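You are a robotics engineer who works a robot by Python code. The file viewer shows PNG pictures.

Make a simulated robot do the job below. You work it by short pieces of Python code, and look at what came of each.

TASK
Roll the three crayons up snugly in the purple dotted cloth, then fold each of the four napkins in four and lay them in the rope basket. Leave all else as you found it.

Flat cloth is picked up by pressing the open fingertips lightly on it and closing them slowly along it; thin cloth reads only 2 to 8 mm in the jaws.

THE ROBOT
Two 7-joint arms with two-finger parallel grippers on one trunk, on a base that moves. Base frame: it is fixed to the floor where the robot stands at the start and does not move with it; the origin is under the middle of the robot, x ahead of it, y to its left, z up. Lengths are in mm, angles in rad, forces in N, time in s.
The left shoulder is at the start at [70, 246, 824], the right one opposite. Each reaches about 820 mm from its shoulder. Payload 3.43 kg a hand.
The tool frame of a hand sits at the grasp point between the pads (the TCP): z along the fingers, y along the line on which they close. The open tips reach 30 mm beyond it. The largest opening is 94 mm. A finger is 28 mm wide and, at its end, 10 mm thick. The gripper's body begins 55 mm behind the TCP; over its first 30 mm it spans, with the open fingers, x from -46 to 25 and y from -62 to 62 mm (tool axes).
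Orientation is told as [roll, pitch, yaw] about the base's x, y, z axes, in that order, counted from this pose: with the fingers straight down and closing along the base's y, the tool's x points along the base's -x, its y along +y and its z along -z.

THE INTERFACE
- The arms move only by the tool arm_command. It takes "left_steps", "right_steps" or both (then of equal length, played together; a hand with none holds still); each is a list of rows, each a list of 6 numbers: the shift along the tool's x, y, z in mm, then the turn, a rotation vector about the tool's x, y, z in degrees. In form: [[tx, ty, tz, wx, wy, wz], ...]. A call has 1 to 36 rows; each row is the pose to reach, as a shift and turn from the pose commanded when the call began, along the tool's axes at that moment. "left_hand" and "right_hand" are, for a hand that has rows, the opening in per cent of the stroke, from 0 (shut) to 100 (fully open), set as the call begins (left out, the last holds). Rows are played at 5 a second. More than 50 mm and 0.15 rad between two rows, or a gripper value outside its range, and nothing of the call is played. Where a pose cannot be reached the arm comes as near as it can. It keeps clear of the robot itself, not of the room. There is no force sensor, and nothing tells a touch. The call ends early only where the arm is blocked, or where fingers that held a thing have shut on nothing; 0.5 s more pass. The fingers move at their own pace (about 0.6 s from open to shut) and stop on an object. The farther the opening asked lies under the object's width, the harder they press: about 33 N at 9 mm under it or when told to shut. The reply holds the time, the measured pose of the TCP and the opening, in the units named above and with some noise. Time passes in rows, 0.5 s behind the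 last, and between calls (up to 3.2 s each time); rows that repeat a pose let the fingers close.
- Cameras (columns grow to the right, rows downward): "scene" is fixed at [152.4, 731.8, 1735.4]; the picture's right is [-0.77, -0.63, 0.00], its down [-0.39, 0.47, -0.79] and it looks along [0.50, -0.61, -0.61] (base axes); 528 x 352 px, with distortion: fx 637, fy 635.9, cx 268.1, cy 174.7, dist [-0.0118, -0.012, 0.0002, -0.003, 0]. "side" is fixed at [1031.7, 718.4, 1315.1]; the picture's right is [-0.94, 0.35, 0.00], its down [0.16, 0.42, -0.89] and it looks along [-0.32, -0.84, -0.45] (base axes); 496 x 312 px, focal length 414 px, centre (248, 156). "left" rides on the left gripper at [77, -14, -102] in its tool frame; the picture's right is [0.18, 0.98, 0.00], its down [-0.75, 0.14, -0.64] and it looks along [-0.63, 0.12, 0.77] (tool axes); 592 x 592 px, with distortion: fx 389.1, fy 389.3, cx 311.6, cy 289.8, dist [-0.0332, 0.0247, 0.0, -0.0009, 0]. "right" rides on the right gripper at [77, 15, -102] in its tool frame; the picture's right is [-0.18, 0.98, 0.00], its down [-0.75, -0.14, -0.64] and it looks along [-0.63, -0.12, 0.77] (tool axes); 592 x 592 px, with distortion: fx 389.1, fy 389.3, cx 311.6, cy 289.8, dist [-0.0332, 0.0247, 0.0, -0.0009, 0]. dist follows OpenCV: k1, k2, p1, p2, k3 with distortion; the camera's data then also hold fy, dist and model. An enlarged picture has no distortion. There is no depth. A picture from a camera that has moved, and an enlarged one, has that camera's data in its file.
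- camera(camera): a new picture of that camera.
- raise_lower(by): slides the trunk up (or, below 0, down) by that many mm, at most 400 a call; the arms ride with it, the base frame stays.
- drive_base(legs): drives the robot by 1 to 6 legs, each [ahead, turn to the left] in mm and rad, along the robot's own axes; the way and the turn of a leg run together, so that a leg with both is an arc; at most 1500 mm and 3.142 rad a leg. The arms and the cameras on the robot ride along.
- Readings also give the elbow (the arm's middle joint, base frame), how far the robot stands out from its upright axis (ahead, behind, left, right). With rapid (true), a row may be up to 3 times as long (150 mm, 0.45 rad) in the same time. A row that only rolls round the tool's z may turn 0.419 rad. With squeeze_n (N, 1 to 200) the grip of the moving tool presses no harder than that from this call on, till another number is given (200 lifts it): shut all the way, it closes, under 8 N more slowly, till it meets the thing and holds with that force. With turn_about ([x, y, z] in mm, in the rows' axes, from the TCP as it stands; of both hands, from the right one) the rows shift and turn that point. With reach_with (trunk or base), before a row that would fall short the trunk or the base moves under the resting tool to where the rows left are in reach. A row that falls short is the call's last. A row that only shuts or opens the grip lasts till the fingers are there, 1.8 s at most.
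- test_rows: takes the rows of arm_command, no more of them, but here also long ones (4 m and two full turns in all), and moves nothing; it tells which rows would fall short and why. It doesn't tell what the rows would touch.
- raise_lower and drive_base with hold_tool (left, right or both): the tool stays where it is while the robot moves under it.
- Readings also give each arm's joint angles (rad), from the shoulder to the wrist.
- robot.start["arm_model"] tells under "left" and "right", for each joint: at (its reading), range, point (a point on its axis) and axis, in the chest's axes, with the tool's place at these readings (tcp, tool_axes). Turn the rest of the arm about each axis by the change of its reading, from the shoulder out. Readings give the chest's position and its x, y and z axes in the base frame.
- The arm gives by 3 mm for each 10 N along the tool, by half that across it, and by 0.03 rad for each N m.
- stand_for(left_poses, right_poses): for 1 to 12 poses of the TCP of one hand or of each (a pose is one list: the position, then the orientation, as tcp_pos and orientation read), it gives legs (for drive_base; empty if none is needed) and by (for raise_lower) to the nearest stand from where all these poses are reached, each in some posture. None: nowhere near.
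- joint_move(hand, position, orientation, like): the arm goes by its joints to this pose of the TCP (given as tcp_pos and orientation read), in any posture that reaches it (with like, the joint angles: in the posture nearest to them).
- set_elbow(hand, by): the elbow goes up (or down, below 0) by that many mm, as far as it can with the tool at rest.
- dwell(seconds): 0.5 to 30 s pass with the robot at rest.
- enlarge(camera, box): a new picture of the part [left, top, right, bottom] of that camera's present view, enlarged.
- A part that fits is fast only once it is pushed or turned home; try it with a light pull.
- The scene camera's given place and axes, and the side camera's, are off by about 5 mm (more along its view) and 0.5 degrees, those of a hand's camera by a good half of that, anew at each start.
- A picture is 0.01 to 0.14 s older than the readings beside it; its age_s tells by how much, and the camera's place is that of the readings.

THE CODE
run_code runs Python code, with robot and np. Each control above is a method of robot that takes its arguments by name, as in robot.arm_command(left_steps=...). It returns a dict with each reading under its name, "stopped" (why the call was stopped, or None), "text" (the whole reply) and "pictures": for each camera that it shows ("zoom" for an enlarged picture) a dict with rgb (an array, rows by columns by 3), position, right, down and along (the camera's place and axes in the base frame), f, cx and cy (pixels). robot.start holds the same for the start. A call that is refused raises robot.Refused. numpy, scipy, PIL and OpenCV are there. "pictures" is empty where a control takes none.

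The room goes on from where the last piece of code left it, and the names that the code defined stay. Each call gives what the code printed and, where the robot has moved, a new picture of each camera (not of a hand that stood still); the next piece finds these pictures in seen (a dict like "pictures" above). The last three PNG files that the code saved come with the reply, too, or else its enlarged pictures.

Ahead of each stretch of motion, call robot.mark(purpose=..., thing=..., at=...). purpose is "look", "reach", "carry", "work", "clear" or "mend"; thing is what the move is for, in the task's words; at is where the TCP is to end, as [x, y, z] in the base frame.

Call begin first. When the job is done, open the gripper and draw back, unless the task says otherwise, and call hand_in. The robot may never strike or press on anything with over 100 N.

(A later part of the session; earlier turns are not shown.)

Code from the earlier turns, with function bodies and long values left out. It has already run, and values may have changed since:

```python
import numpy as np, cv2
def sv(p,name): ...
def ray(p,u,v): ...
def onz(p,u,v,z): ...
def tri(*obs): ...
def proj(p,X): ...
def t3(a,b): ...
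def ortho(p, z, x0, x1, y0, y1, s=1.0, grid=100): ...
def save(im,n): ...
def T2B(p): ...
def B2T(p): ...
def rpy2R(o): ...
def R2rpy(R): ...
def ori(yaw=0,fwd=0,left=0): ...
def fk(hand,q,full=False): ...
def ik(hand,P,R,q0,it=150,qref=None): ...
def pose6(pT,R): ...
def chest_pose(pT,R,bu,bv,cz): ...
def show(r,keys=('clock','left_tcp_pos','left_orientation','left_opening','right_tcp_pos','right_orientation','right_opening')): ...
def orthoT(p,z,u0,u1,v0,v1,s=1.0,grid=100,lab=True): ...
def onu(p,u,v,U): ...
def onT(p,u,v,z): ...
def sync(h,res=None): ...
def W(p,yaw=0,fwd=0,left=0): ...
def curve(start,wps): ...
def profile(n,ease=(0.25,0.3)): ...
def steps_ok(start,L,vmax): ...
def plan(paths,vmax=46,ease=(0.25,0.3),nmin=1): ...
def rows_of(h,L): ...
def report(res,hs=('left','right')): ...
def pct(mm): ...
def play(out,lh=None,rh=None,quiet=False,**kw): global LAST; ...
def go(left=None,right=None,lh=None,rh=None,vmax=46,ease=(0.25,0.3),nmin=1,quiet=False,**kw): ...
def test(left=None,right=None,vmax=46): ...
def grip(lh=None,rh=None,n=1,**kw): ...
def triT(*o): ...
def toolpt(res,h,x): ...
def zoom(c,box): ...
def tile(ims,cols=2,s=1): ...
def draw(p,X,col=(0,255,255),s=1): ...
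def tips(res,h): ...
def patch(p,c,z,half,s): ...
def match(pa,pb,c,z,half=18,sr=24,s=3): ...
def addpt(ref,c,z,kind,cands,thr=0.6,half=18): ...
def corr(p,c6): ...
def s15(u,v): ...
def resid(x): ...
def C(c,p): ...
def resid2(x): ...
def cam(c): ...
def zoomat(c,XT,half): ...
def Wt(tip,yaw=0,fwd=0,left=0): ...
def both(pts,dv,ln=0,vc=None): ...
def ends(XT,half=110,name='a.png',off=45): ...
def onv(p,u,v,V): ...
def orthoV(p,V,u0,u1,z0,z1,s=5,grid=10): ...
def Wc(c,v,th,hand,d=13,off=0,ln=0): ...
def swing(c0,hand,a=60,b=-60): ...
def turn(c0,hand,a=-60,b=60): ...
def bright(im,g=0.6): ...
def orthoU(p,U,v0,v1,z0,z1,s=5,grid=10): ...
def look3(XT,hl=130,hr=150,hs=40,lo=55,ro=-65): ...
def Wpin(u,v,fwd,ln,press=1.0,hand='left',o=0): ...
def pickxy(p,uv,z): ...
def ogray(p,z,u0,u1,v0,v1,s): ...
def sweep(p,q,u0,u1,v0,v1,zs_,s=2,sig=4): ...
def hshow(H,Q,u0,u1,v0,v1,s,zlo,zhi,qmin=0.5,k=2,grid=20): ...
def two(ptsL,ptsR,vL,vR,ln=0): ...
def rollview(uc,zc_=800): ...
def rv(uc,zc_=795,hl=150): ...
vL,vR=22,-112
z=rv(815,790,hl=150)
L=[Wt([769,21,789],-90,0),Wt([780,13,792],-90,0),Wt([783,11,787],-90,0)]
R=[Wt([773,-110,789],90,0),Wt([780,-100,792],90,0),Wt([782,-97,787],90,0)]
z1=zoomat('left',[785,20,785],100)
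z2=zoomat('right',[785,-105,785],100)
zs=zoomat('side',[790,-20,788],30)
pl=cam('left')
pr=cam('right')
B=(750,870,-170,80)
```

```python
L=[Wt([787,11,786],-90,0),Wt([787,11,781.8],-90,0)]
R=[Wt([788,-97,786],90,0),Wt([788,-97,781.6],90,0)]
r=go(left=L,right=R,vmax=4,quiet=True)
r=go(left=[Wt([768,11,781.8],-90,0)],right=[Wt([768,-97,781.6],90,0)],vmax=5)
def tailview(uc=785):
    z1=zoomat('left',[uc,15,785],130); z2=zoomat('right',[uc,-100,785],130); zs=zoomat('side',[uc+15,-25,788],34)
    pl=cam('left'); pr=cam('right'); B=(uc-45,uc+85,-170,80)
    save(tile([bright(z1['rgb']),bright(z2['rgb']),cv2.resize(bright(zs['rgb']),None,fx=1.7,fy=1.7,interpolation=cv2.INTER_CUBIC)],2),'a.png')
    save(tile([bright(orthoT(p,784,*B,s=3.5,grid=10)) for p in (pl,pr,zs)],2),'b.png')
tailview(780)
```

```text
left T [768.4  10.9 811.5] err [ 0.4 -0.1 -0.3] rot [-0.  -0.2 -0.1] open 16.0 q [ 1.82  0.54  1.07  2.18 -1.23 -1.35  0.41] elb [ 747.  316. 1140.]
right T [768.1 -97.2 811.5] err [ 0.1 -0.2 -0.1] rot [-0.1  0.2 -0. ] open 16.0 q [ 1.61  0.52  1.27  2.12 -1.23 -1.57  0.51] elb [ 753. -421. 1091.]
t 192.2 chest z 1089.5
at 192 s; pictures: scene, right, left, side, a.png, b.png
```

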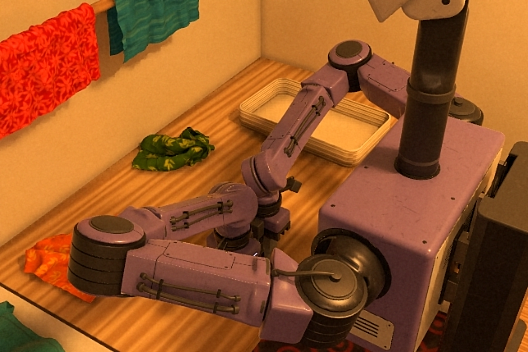

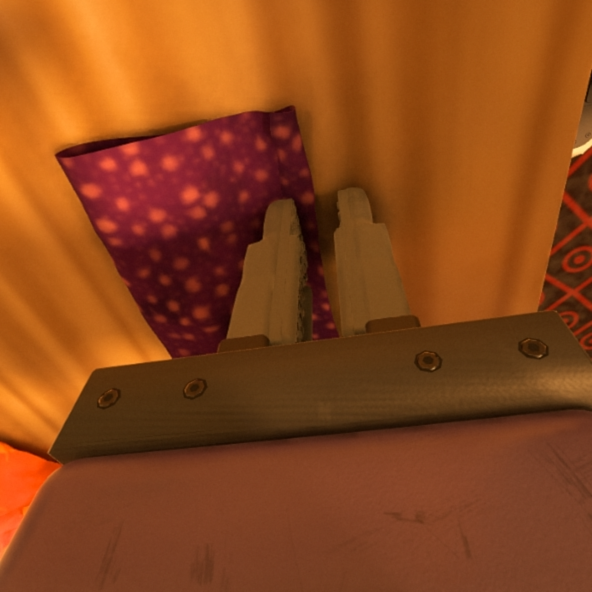

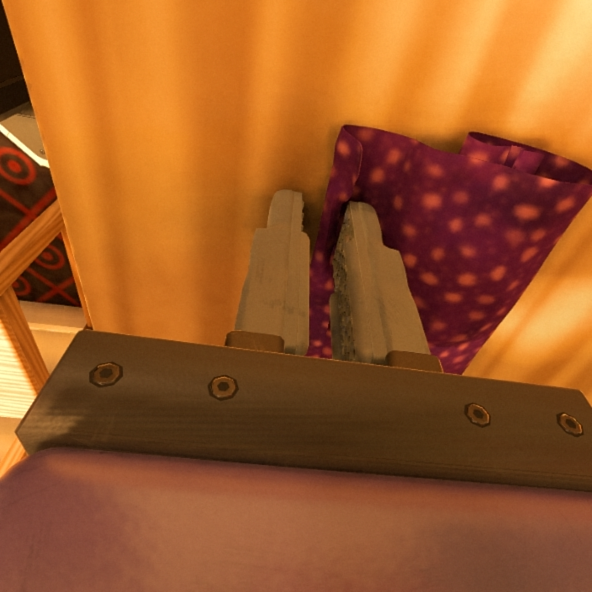

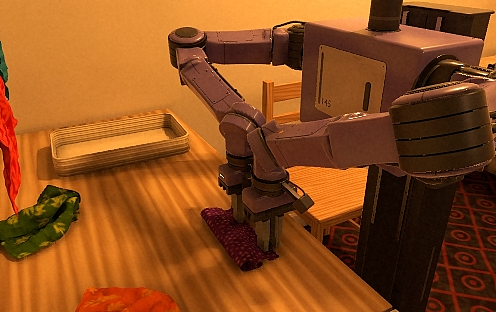

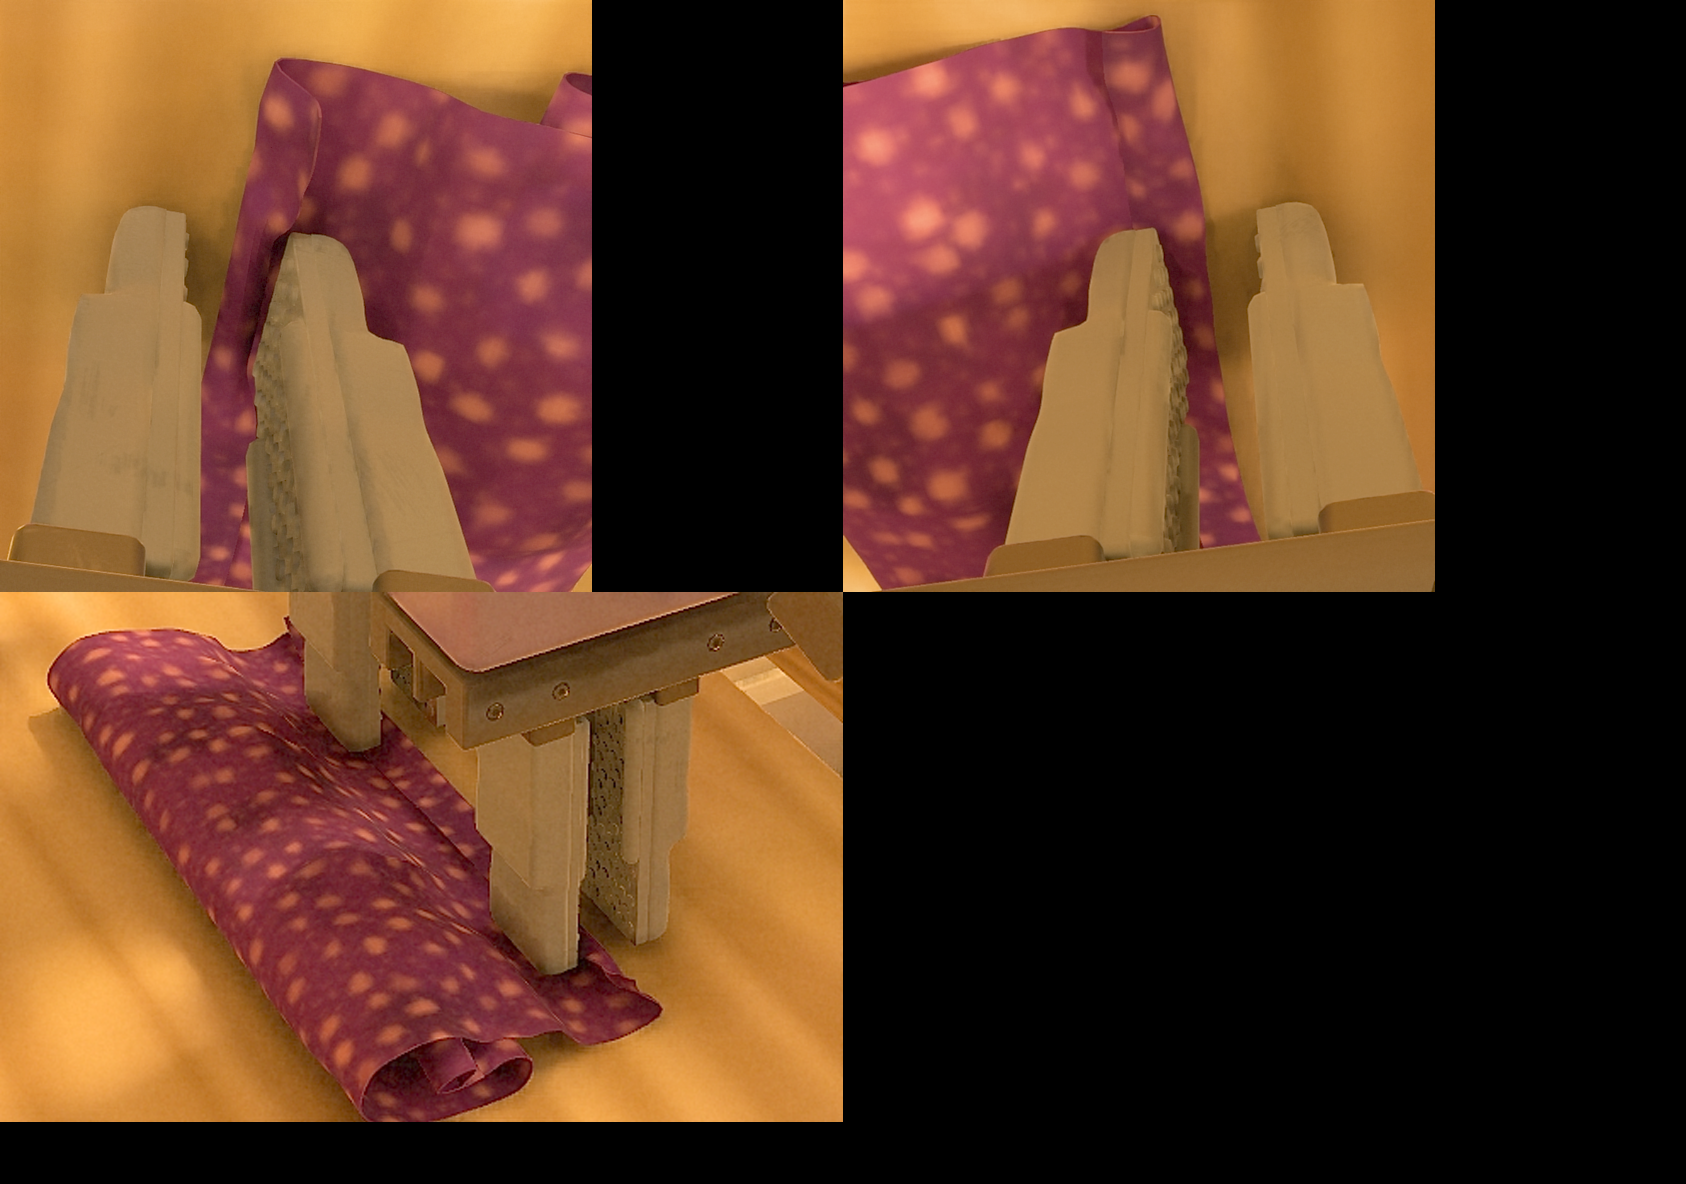

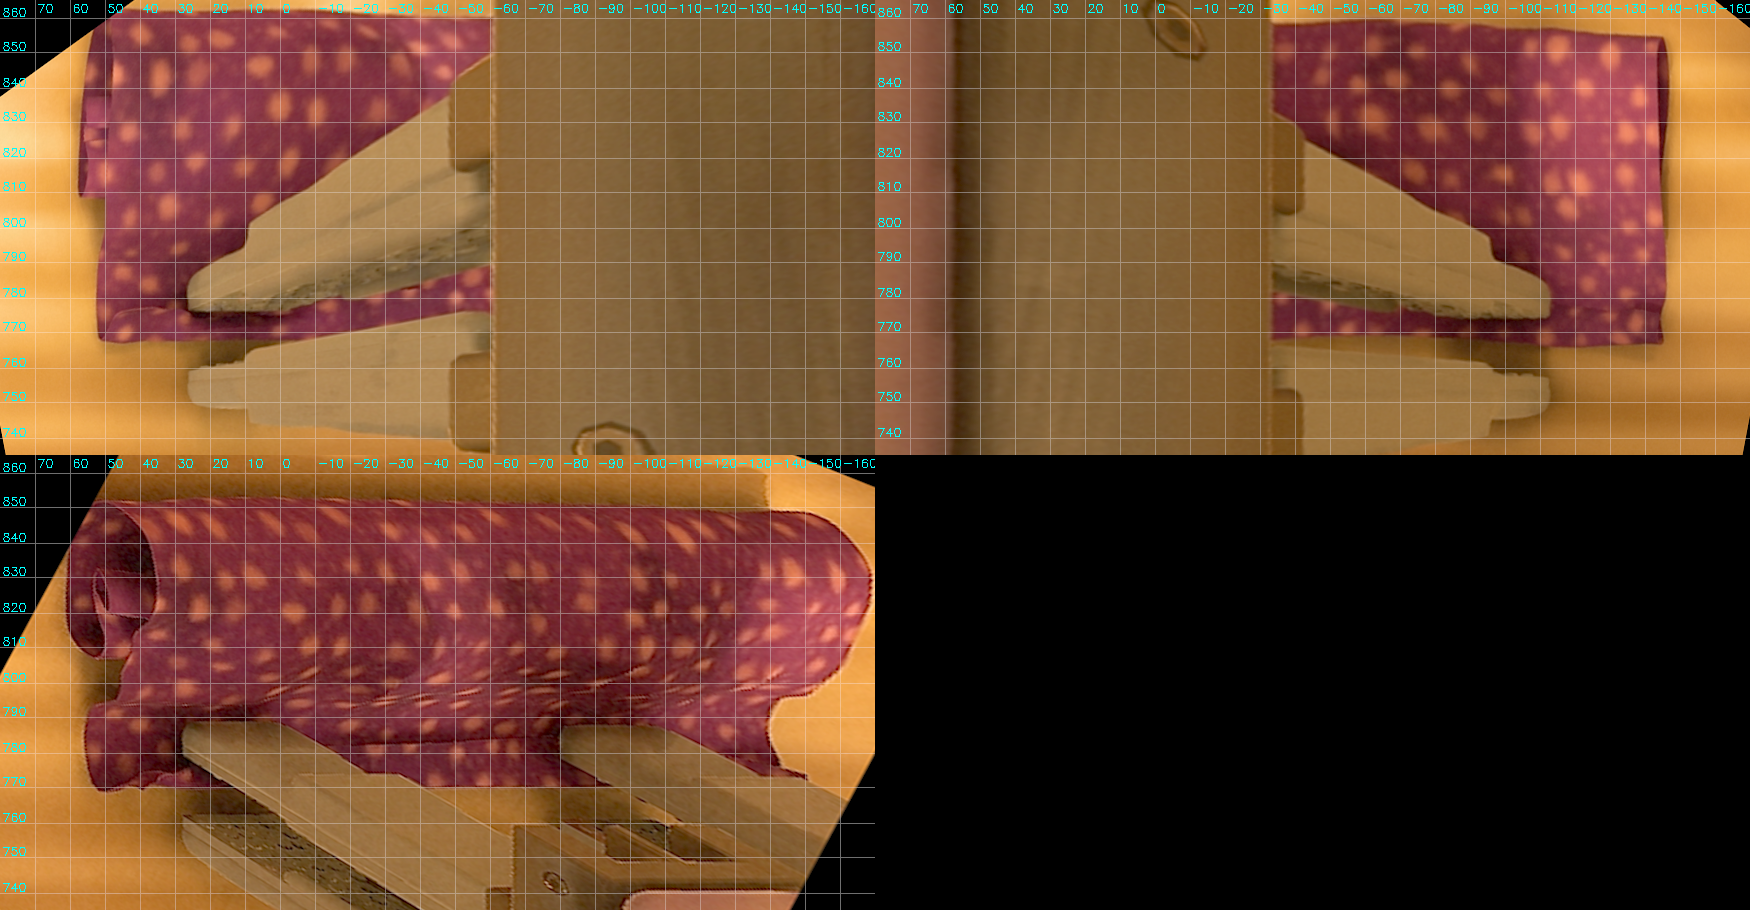

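```python
r=go(left=[Wt([772,11,790],-90,0),Wt([779,11,795],-90,1)],right=[Wt([772,-97,790],90,0),Wt([779,-97,795],90,1)],vmax=7,quiet=True)
tailview(780)
```

```text
at 194 s; pictures: scene, right, left, side, a.png, b.png
```

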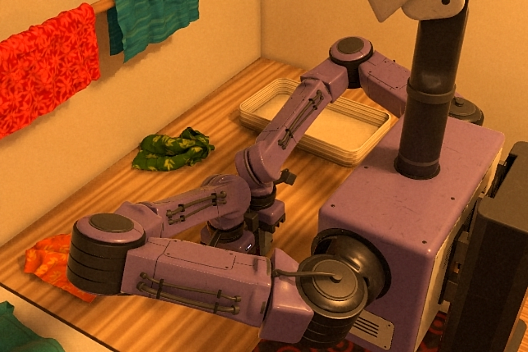

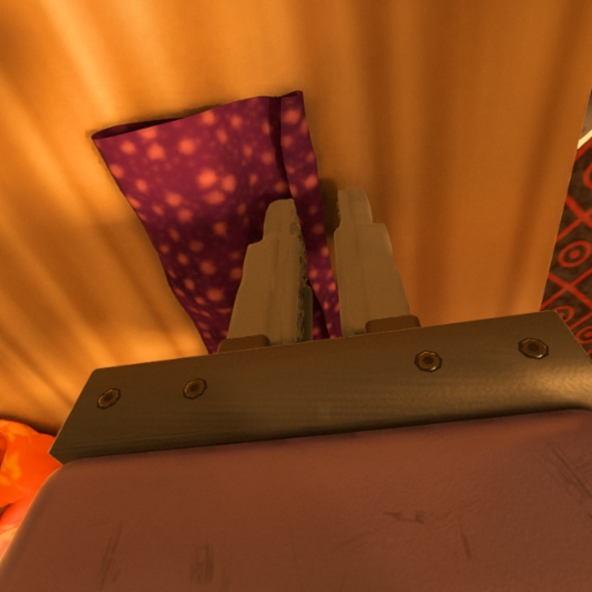

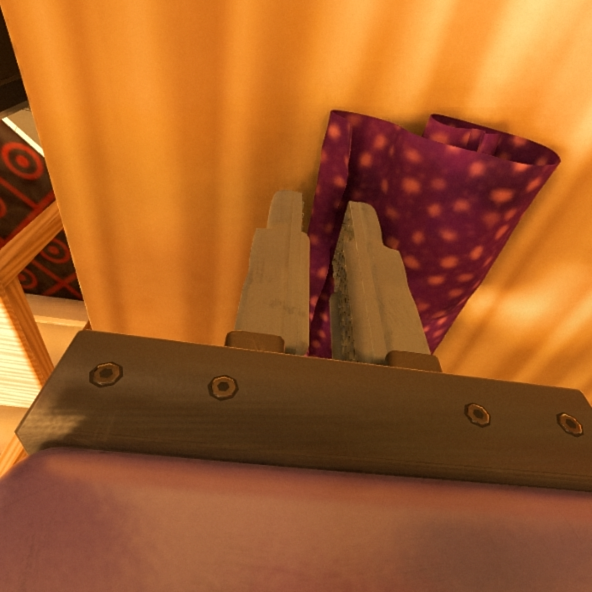

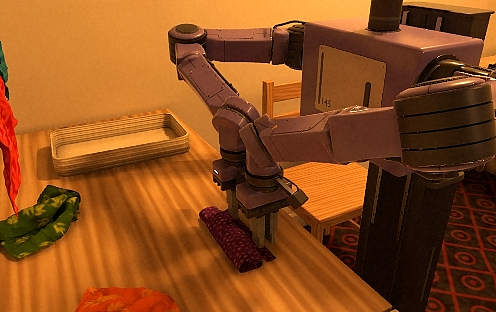

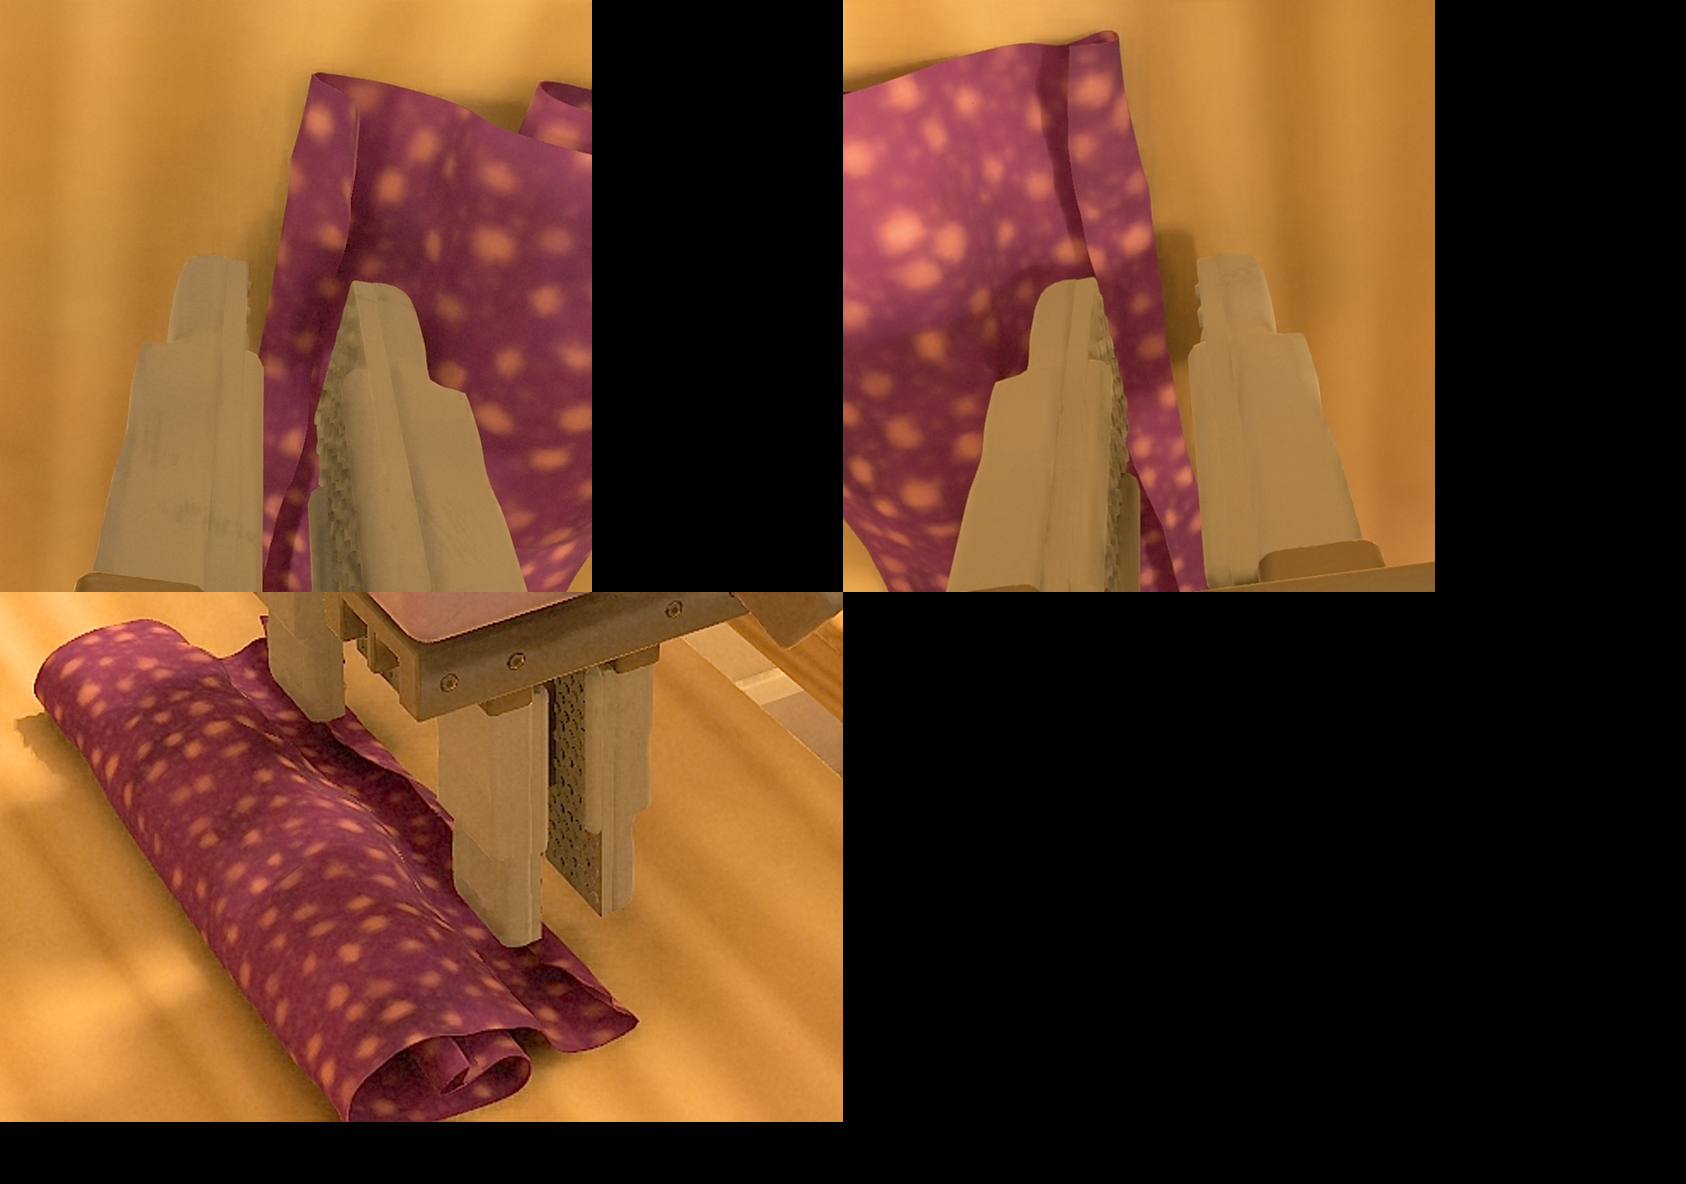

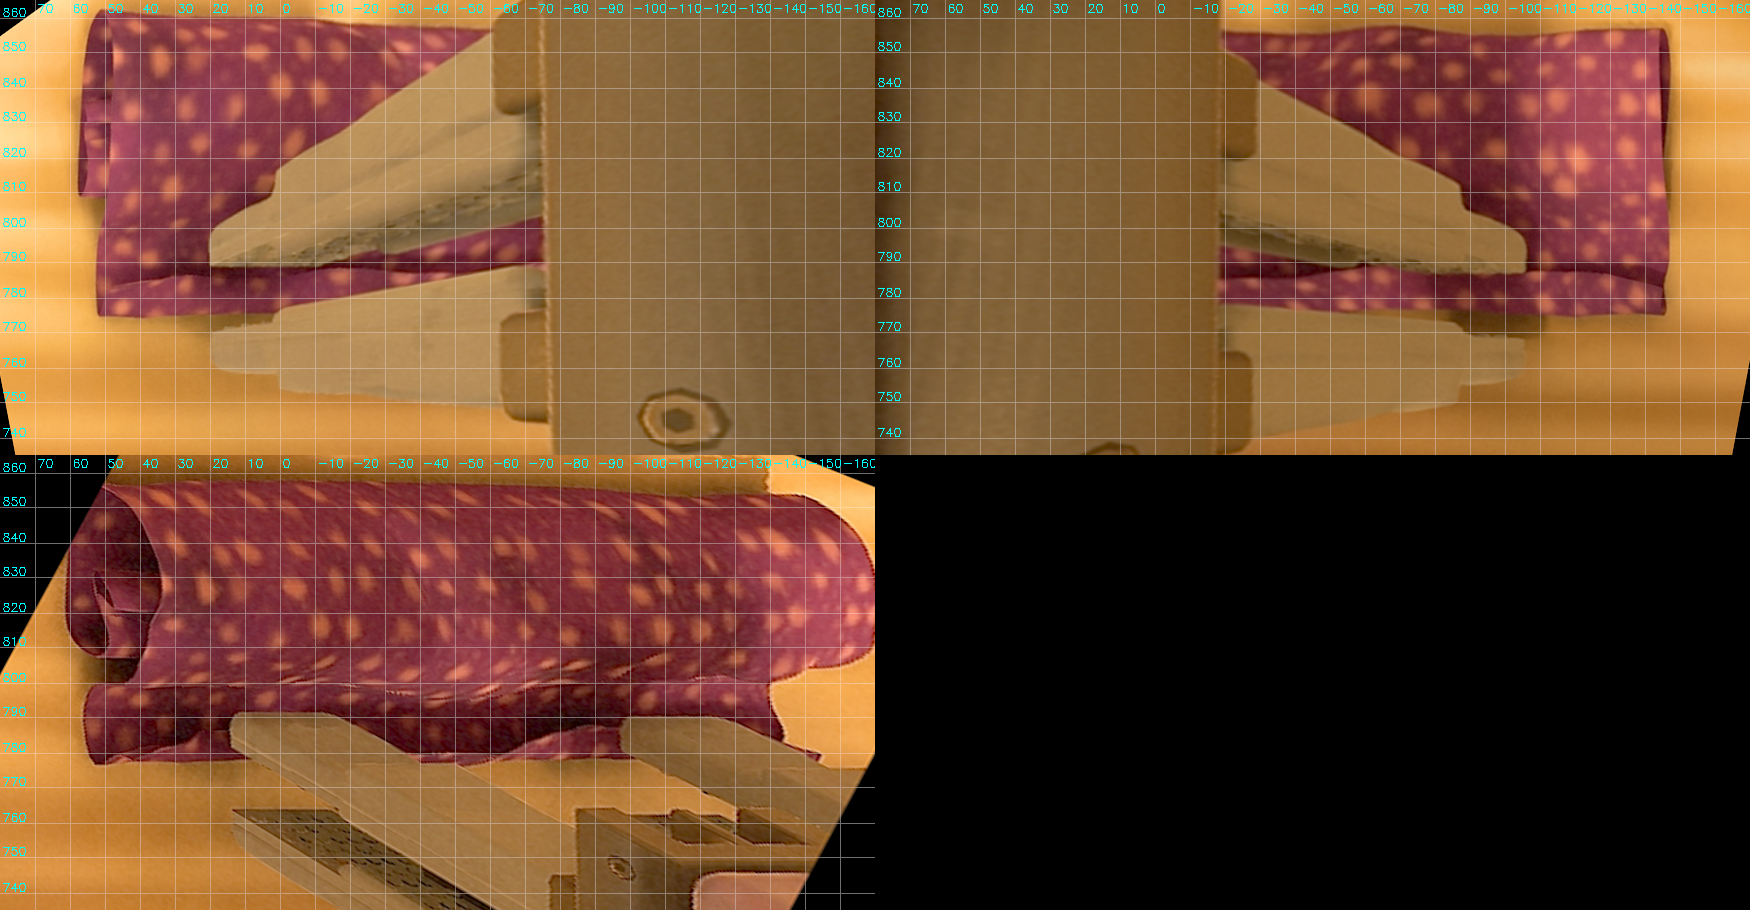

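```python
r=go(left=[Wt([789,11,792],-90,1),Wt([789,11,778.9],-90,1)],right=[Wt([790,-97,792],90,1),Wt([790,-97,778.9],90,1)],lh=4,rh=4,vmax=6)
r=go(left=[Wt([779,11,778.9],-90,1)],right=[Wt([780,-97,778.9],90,1)],lh=30,rh=30,nmin=2,ease=(0.01,0.3))
tailview(780)
```

```text
left T [789.6  10.7 811.2] err [ 0.  -0.3  2.3] rot [-0.2 -0.2  0. ] open 3.8 q [ 1.8   0.53  1.09  2.1  -1.18 -1.36  0.33] elb [ 748.  315. 1136.]
right T [790.7 -97.2 811.1] err [ 0.2 -0.2  2.2] rot [ 0.1 -0.1  0. ] open 3.0 q [ 1.6   0.52  1.28  2.04 -1.2  -1.57  0.43] elb [ 754. -420. 1088.]
t 195.4 chest z 1089.7
left T [780.6  10.8 811.1] err [ 1.1 -0.2  2.2] rot [-0.1 -0.4 -0.1] open 30.0 q [ 1.81  0.53  1.08  2.13 -1.19 -1.36  0.36] elb [ 748.  315. 1138.]
right T [780.6 -96.7 811.1] err [0.  0.3 2.2] rot [-0.  -0.3 -0. ] open 30.0 q [ 1.61  0.51  1.27  2.08 -1.21 -1.56  0.46] elb [ 754. -419. 1090.]
t 196.7 chest z 1089.7
at 197 s; pictures: scene, right, left, side, a.png, b.png
```

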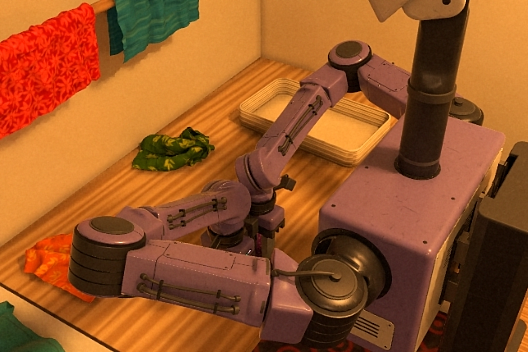

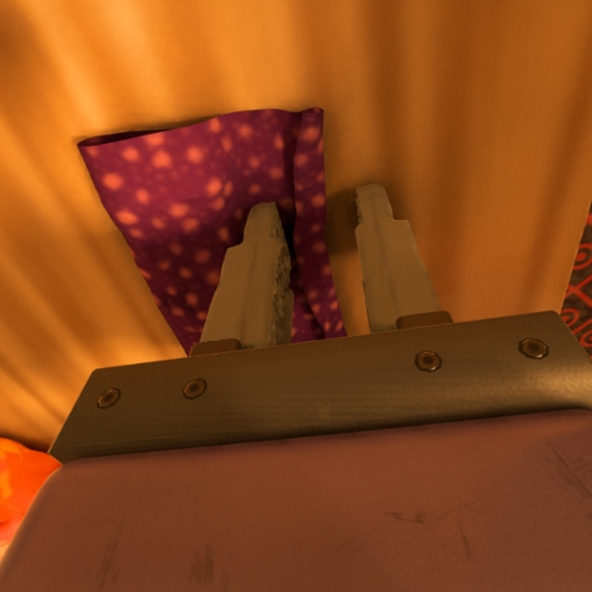

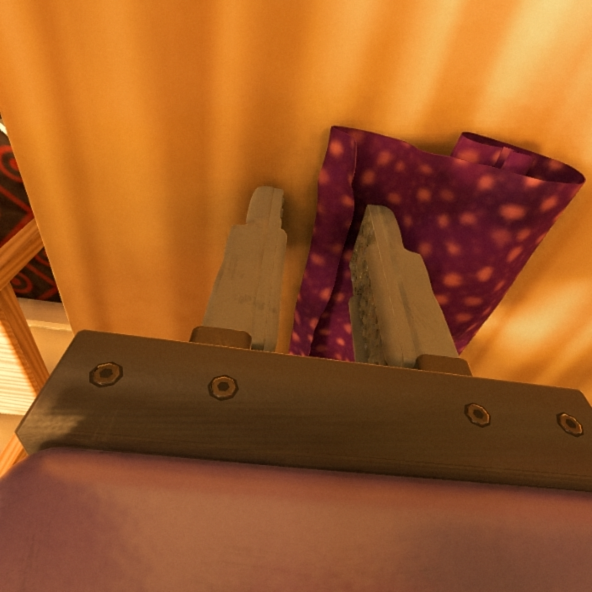

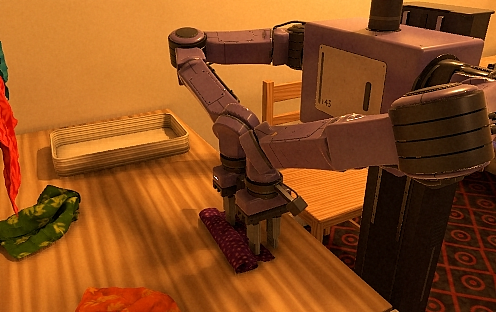

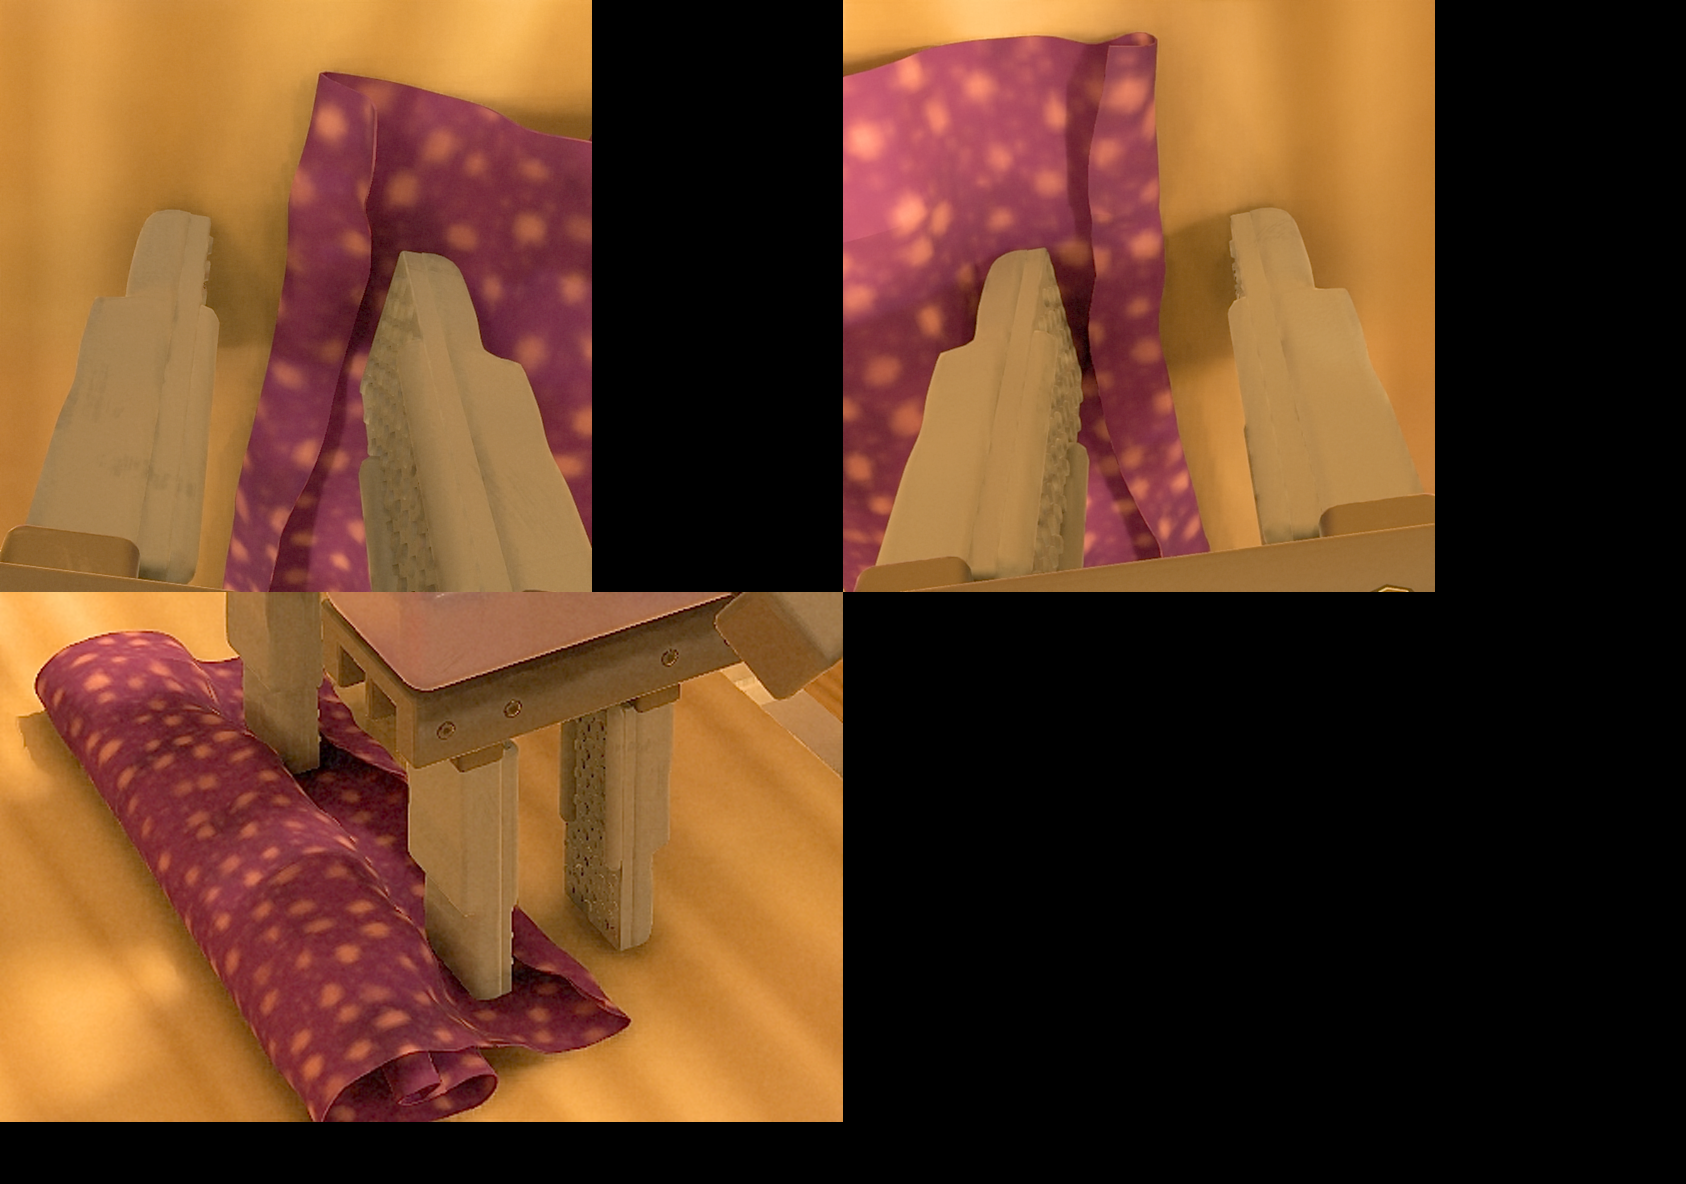

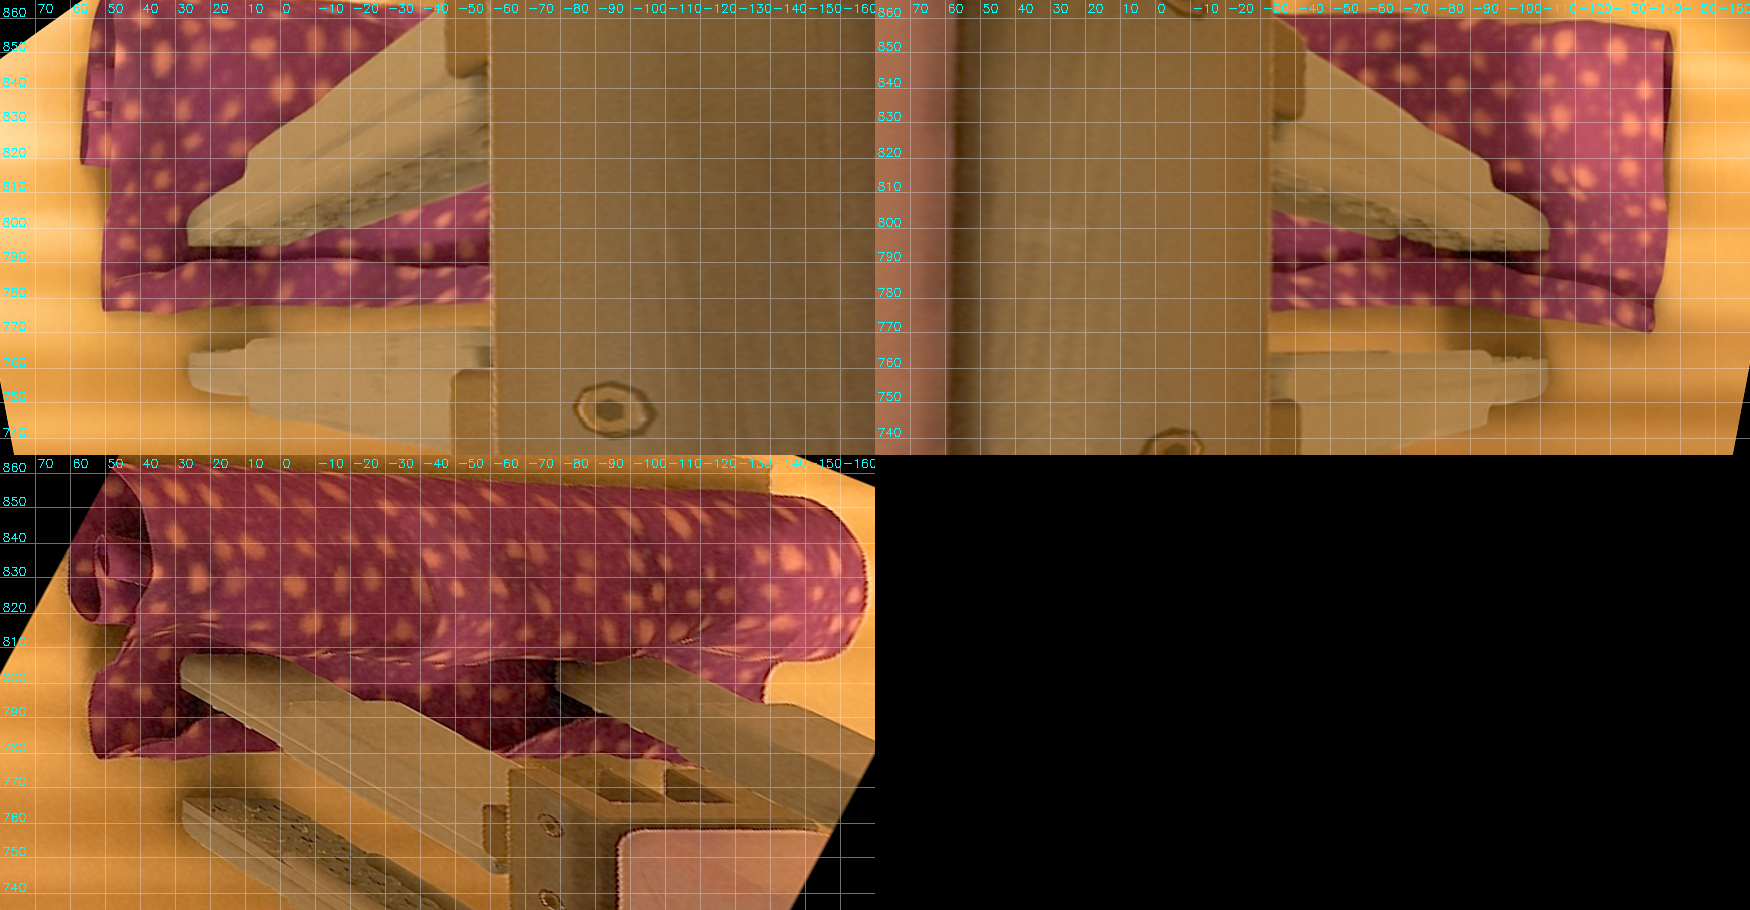

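```python
robot.mark(purpose='reach',thing='purple dotted cloth roll',at=list(Wt([838,-35,783],90,0,0)[0]))
L=[Wt([780,14,800],-90,0),Wt([795,70,835],-90,0),Wt([825,130,835],-90,0)]
R=[Wt([781,-97,800],90,0),Wt([800,-80,828],90,0),Wt([837,-36,822],90,0)]
test(L,R,vmax=20)
r=go(left=L[:1],right=R[:1],vmax=12,quiet=True,ease=(0.3,0.01))
r=go(left=L[1:],right=R[1:],rh=76,vmax=26,ease=(0.01,0.35))
pl=cam('left'); pr=cam('right'); zs=zoomat('side',[830,-35,790],38); B=(750,900,-170,80)
save(tile([bright(orthoT(p,788,*B,s=3.5,grid=10)) for p in (pl,pr,zs)]+[bright(zoomat('left',[835,40,790],70)['rgb'])],2),'b.png')
```

```text
12 rows: every row is in reach
left T [825.4 129.7 864.7] err [ 0.4 -0.3 -0.3] rot [-0.2  0.1 -0.1] open 29.6 q [ 1.95  0.96  1.06  2.18 -1.06 -1.52  0.03] elb [ 669.  414. 1148.]
right T [836.8 -36.1 852.4] err [-0.2 -0.1  0.4] rot [-0.2  0.2  0. ] open 75.6 q [ 1.64  0.3   1.37  1.77 -1.04 -1.65  0.39] elb [ 773. -359. 1106.]
t 199.7 chest z 1092.4
at 200 s; pictures: scene, right, left, side, b.png
```

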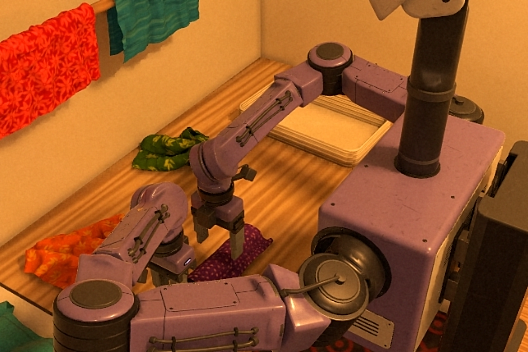

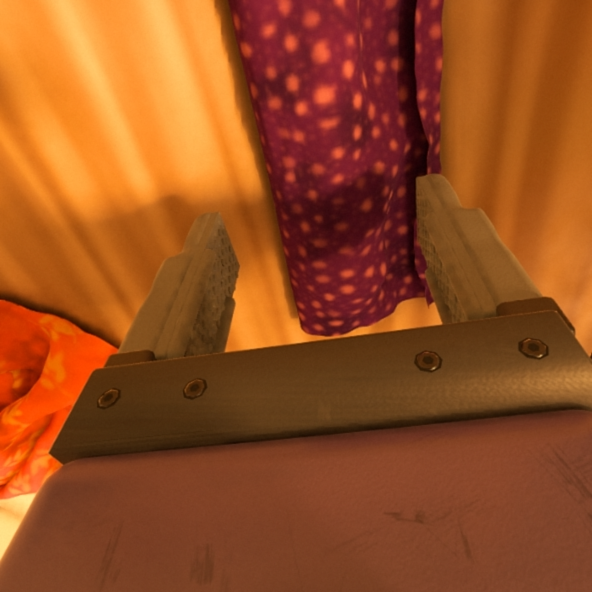

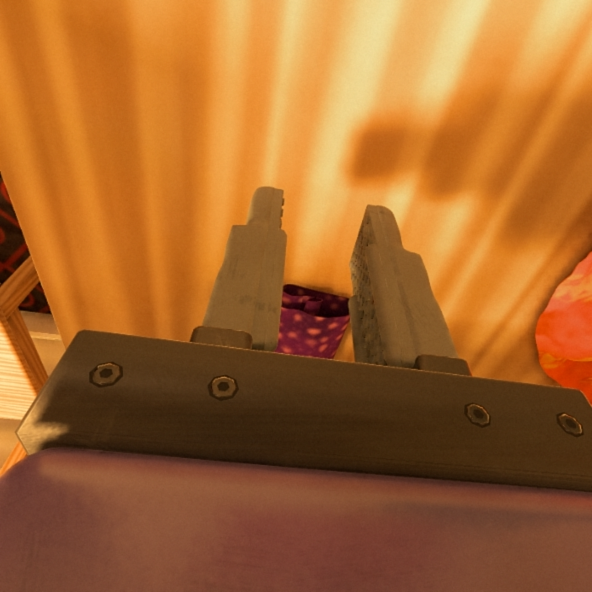

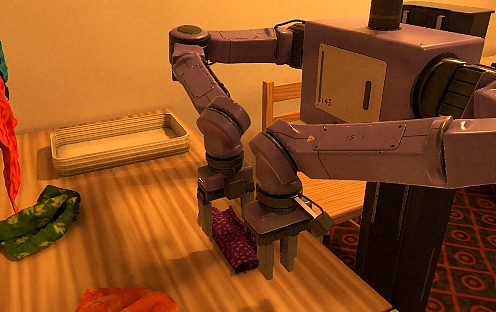

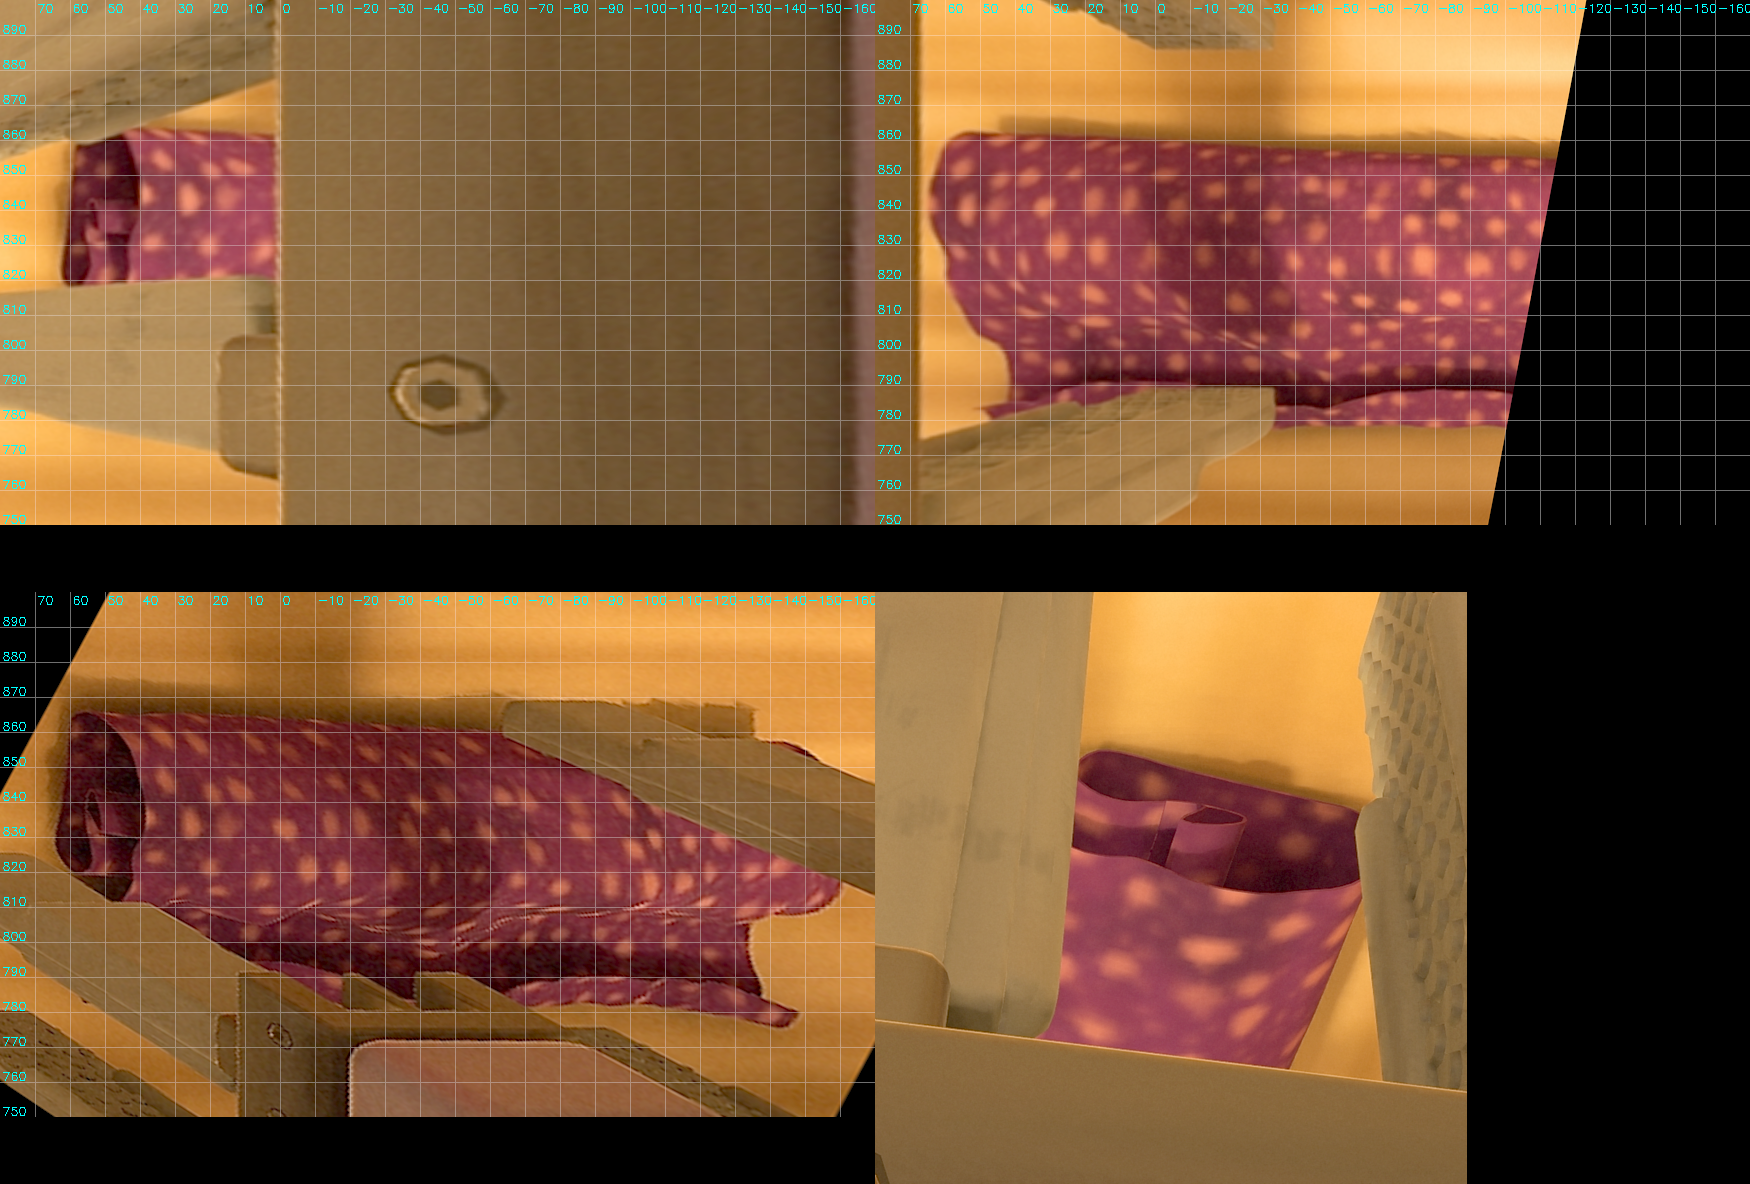

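```python
r=go(right=[Wt([835,-35,805],87.5,0),Wt([835,-35,783.5],87.5,0)],rh=70,vmax=12)
r=grip(rh=24,squeeze_n=4,n=1)
def gview(uc=835,vc=-35,zc_=795):
    z1=zoomat('left',[uc,vc+80,zc_],70); z2=zoomat('right',[uc,vc-20,zc_],230); zs=zoomat('side',[uc,vc,zc_],38); zc=zoomat('scene',[uc,vc-20,zc_],40)
    save(tile([bright(z1['rgb']),bright(z2['rgb']),cv2.resize(bright(zs['rgb']),None,fx=1.7,fy=1.7,interpolation=cv2.INTER_CUBIC),cv2.resize(bright(zc['rgb']),None,fx=1.6,fy=1.6,interpolation=cv2.INTER_CUBIC)],2),'a.png')
    return z1,z2,zs,zc
z=gview()
```

```text
right T [835.1 -35.2 813.3] err [ 0.1 -0.2 -0.2] rot [-0.2  0.2  0. ] open 71.8 q [ 1.58  0.28  1.32  1.75 -1.13 -1.59  0.41] elb [ 774. -355. 1085.]
t 201.1 chest z 1088.6
right T [835.4 -35.2 813.4] err [ 0.4 -0.2 -0.1] rot [-0.1  0.   0. ] open 27.0 q [ 1.59  0.28  1.32  1.75 -1.13 -1.58  0.41] elb [ 774. -355. 1086.]
t 205.0 chest z 1088.5
at 205 s; pictures: scene, right, side, a.png
```

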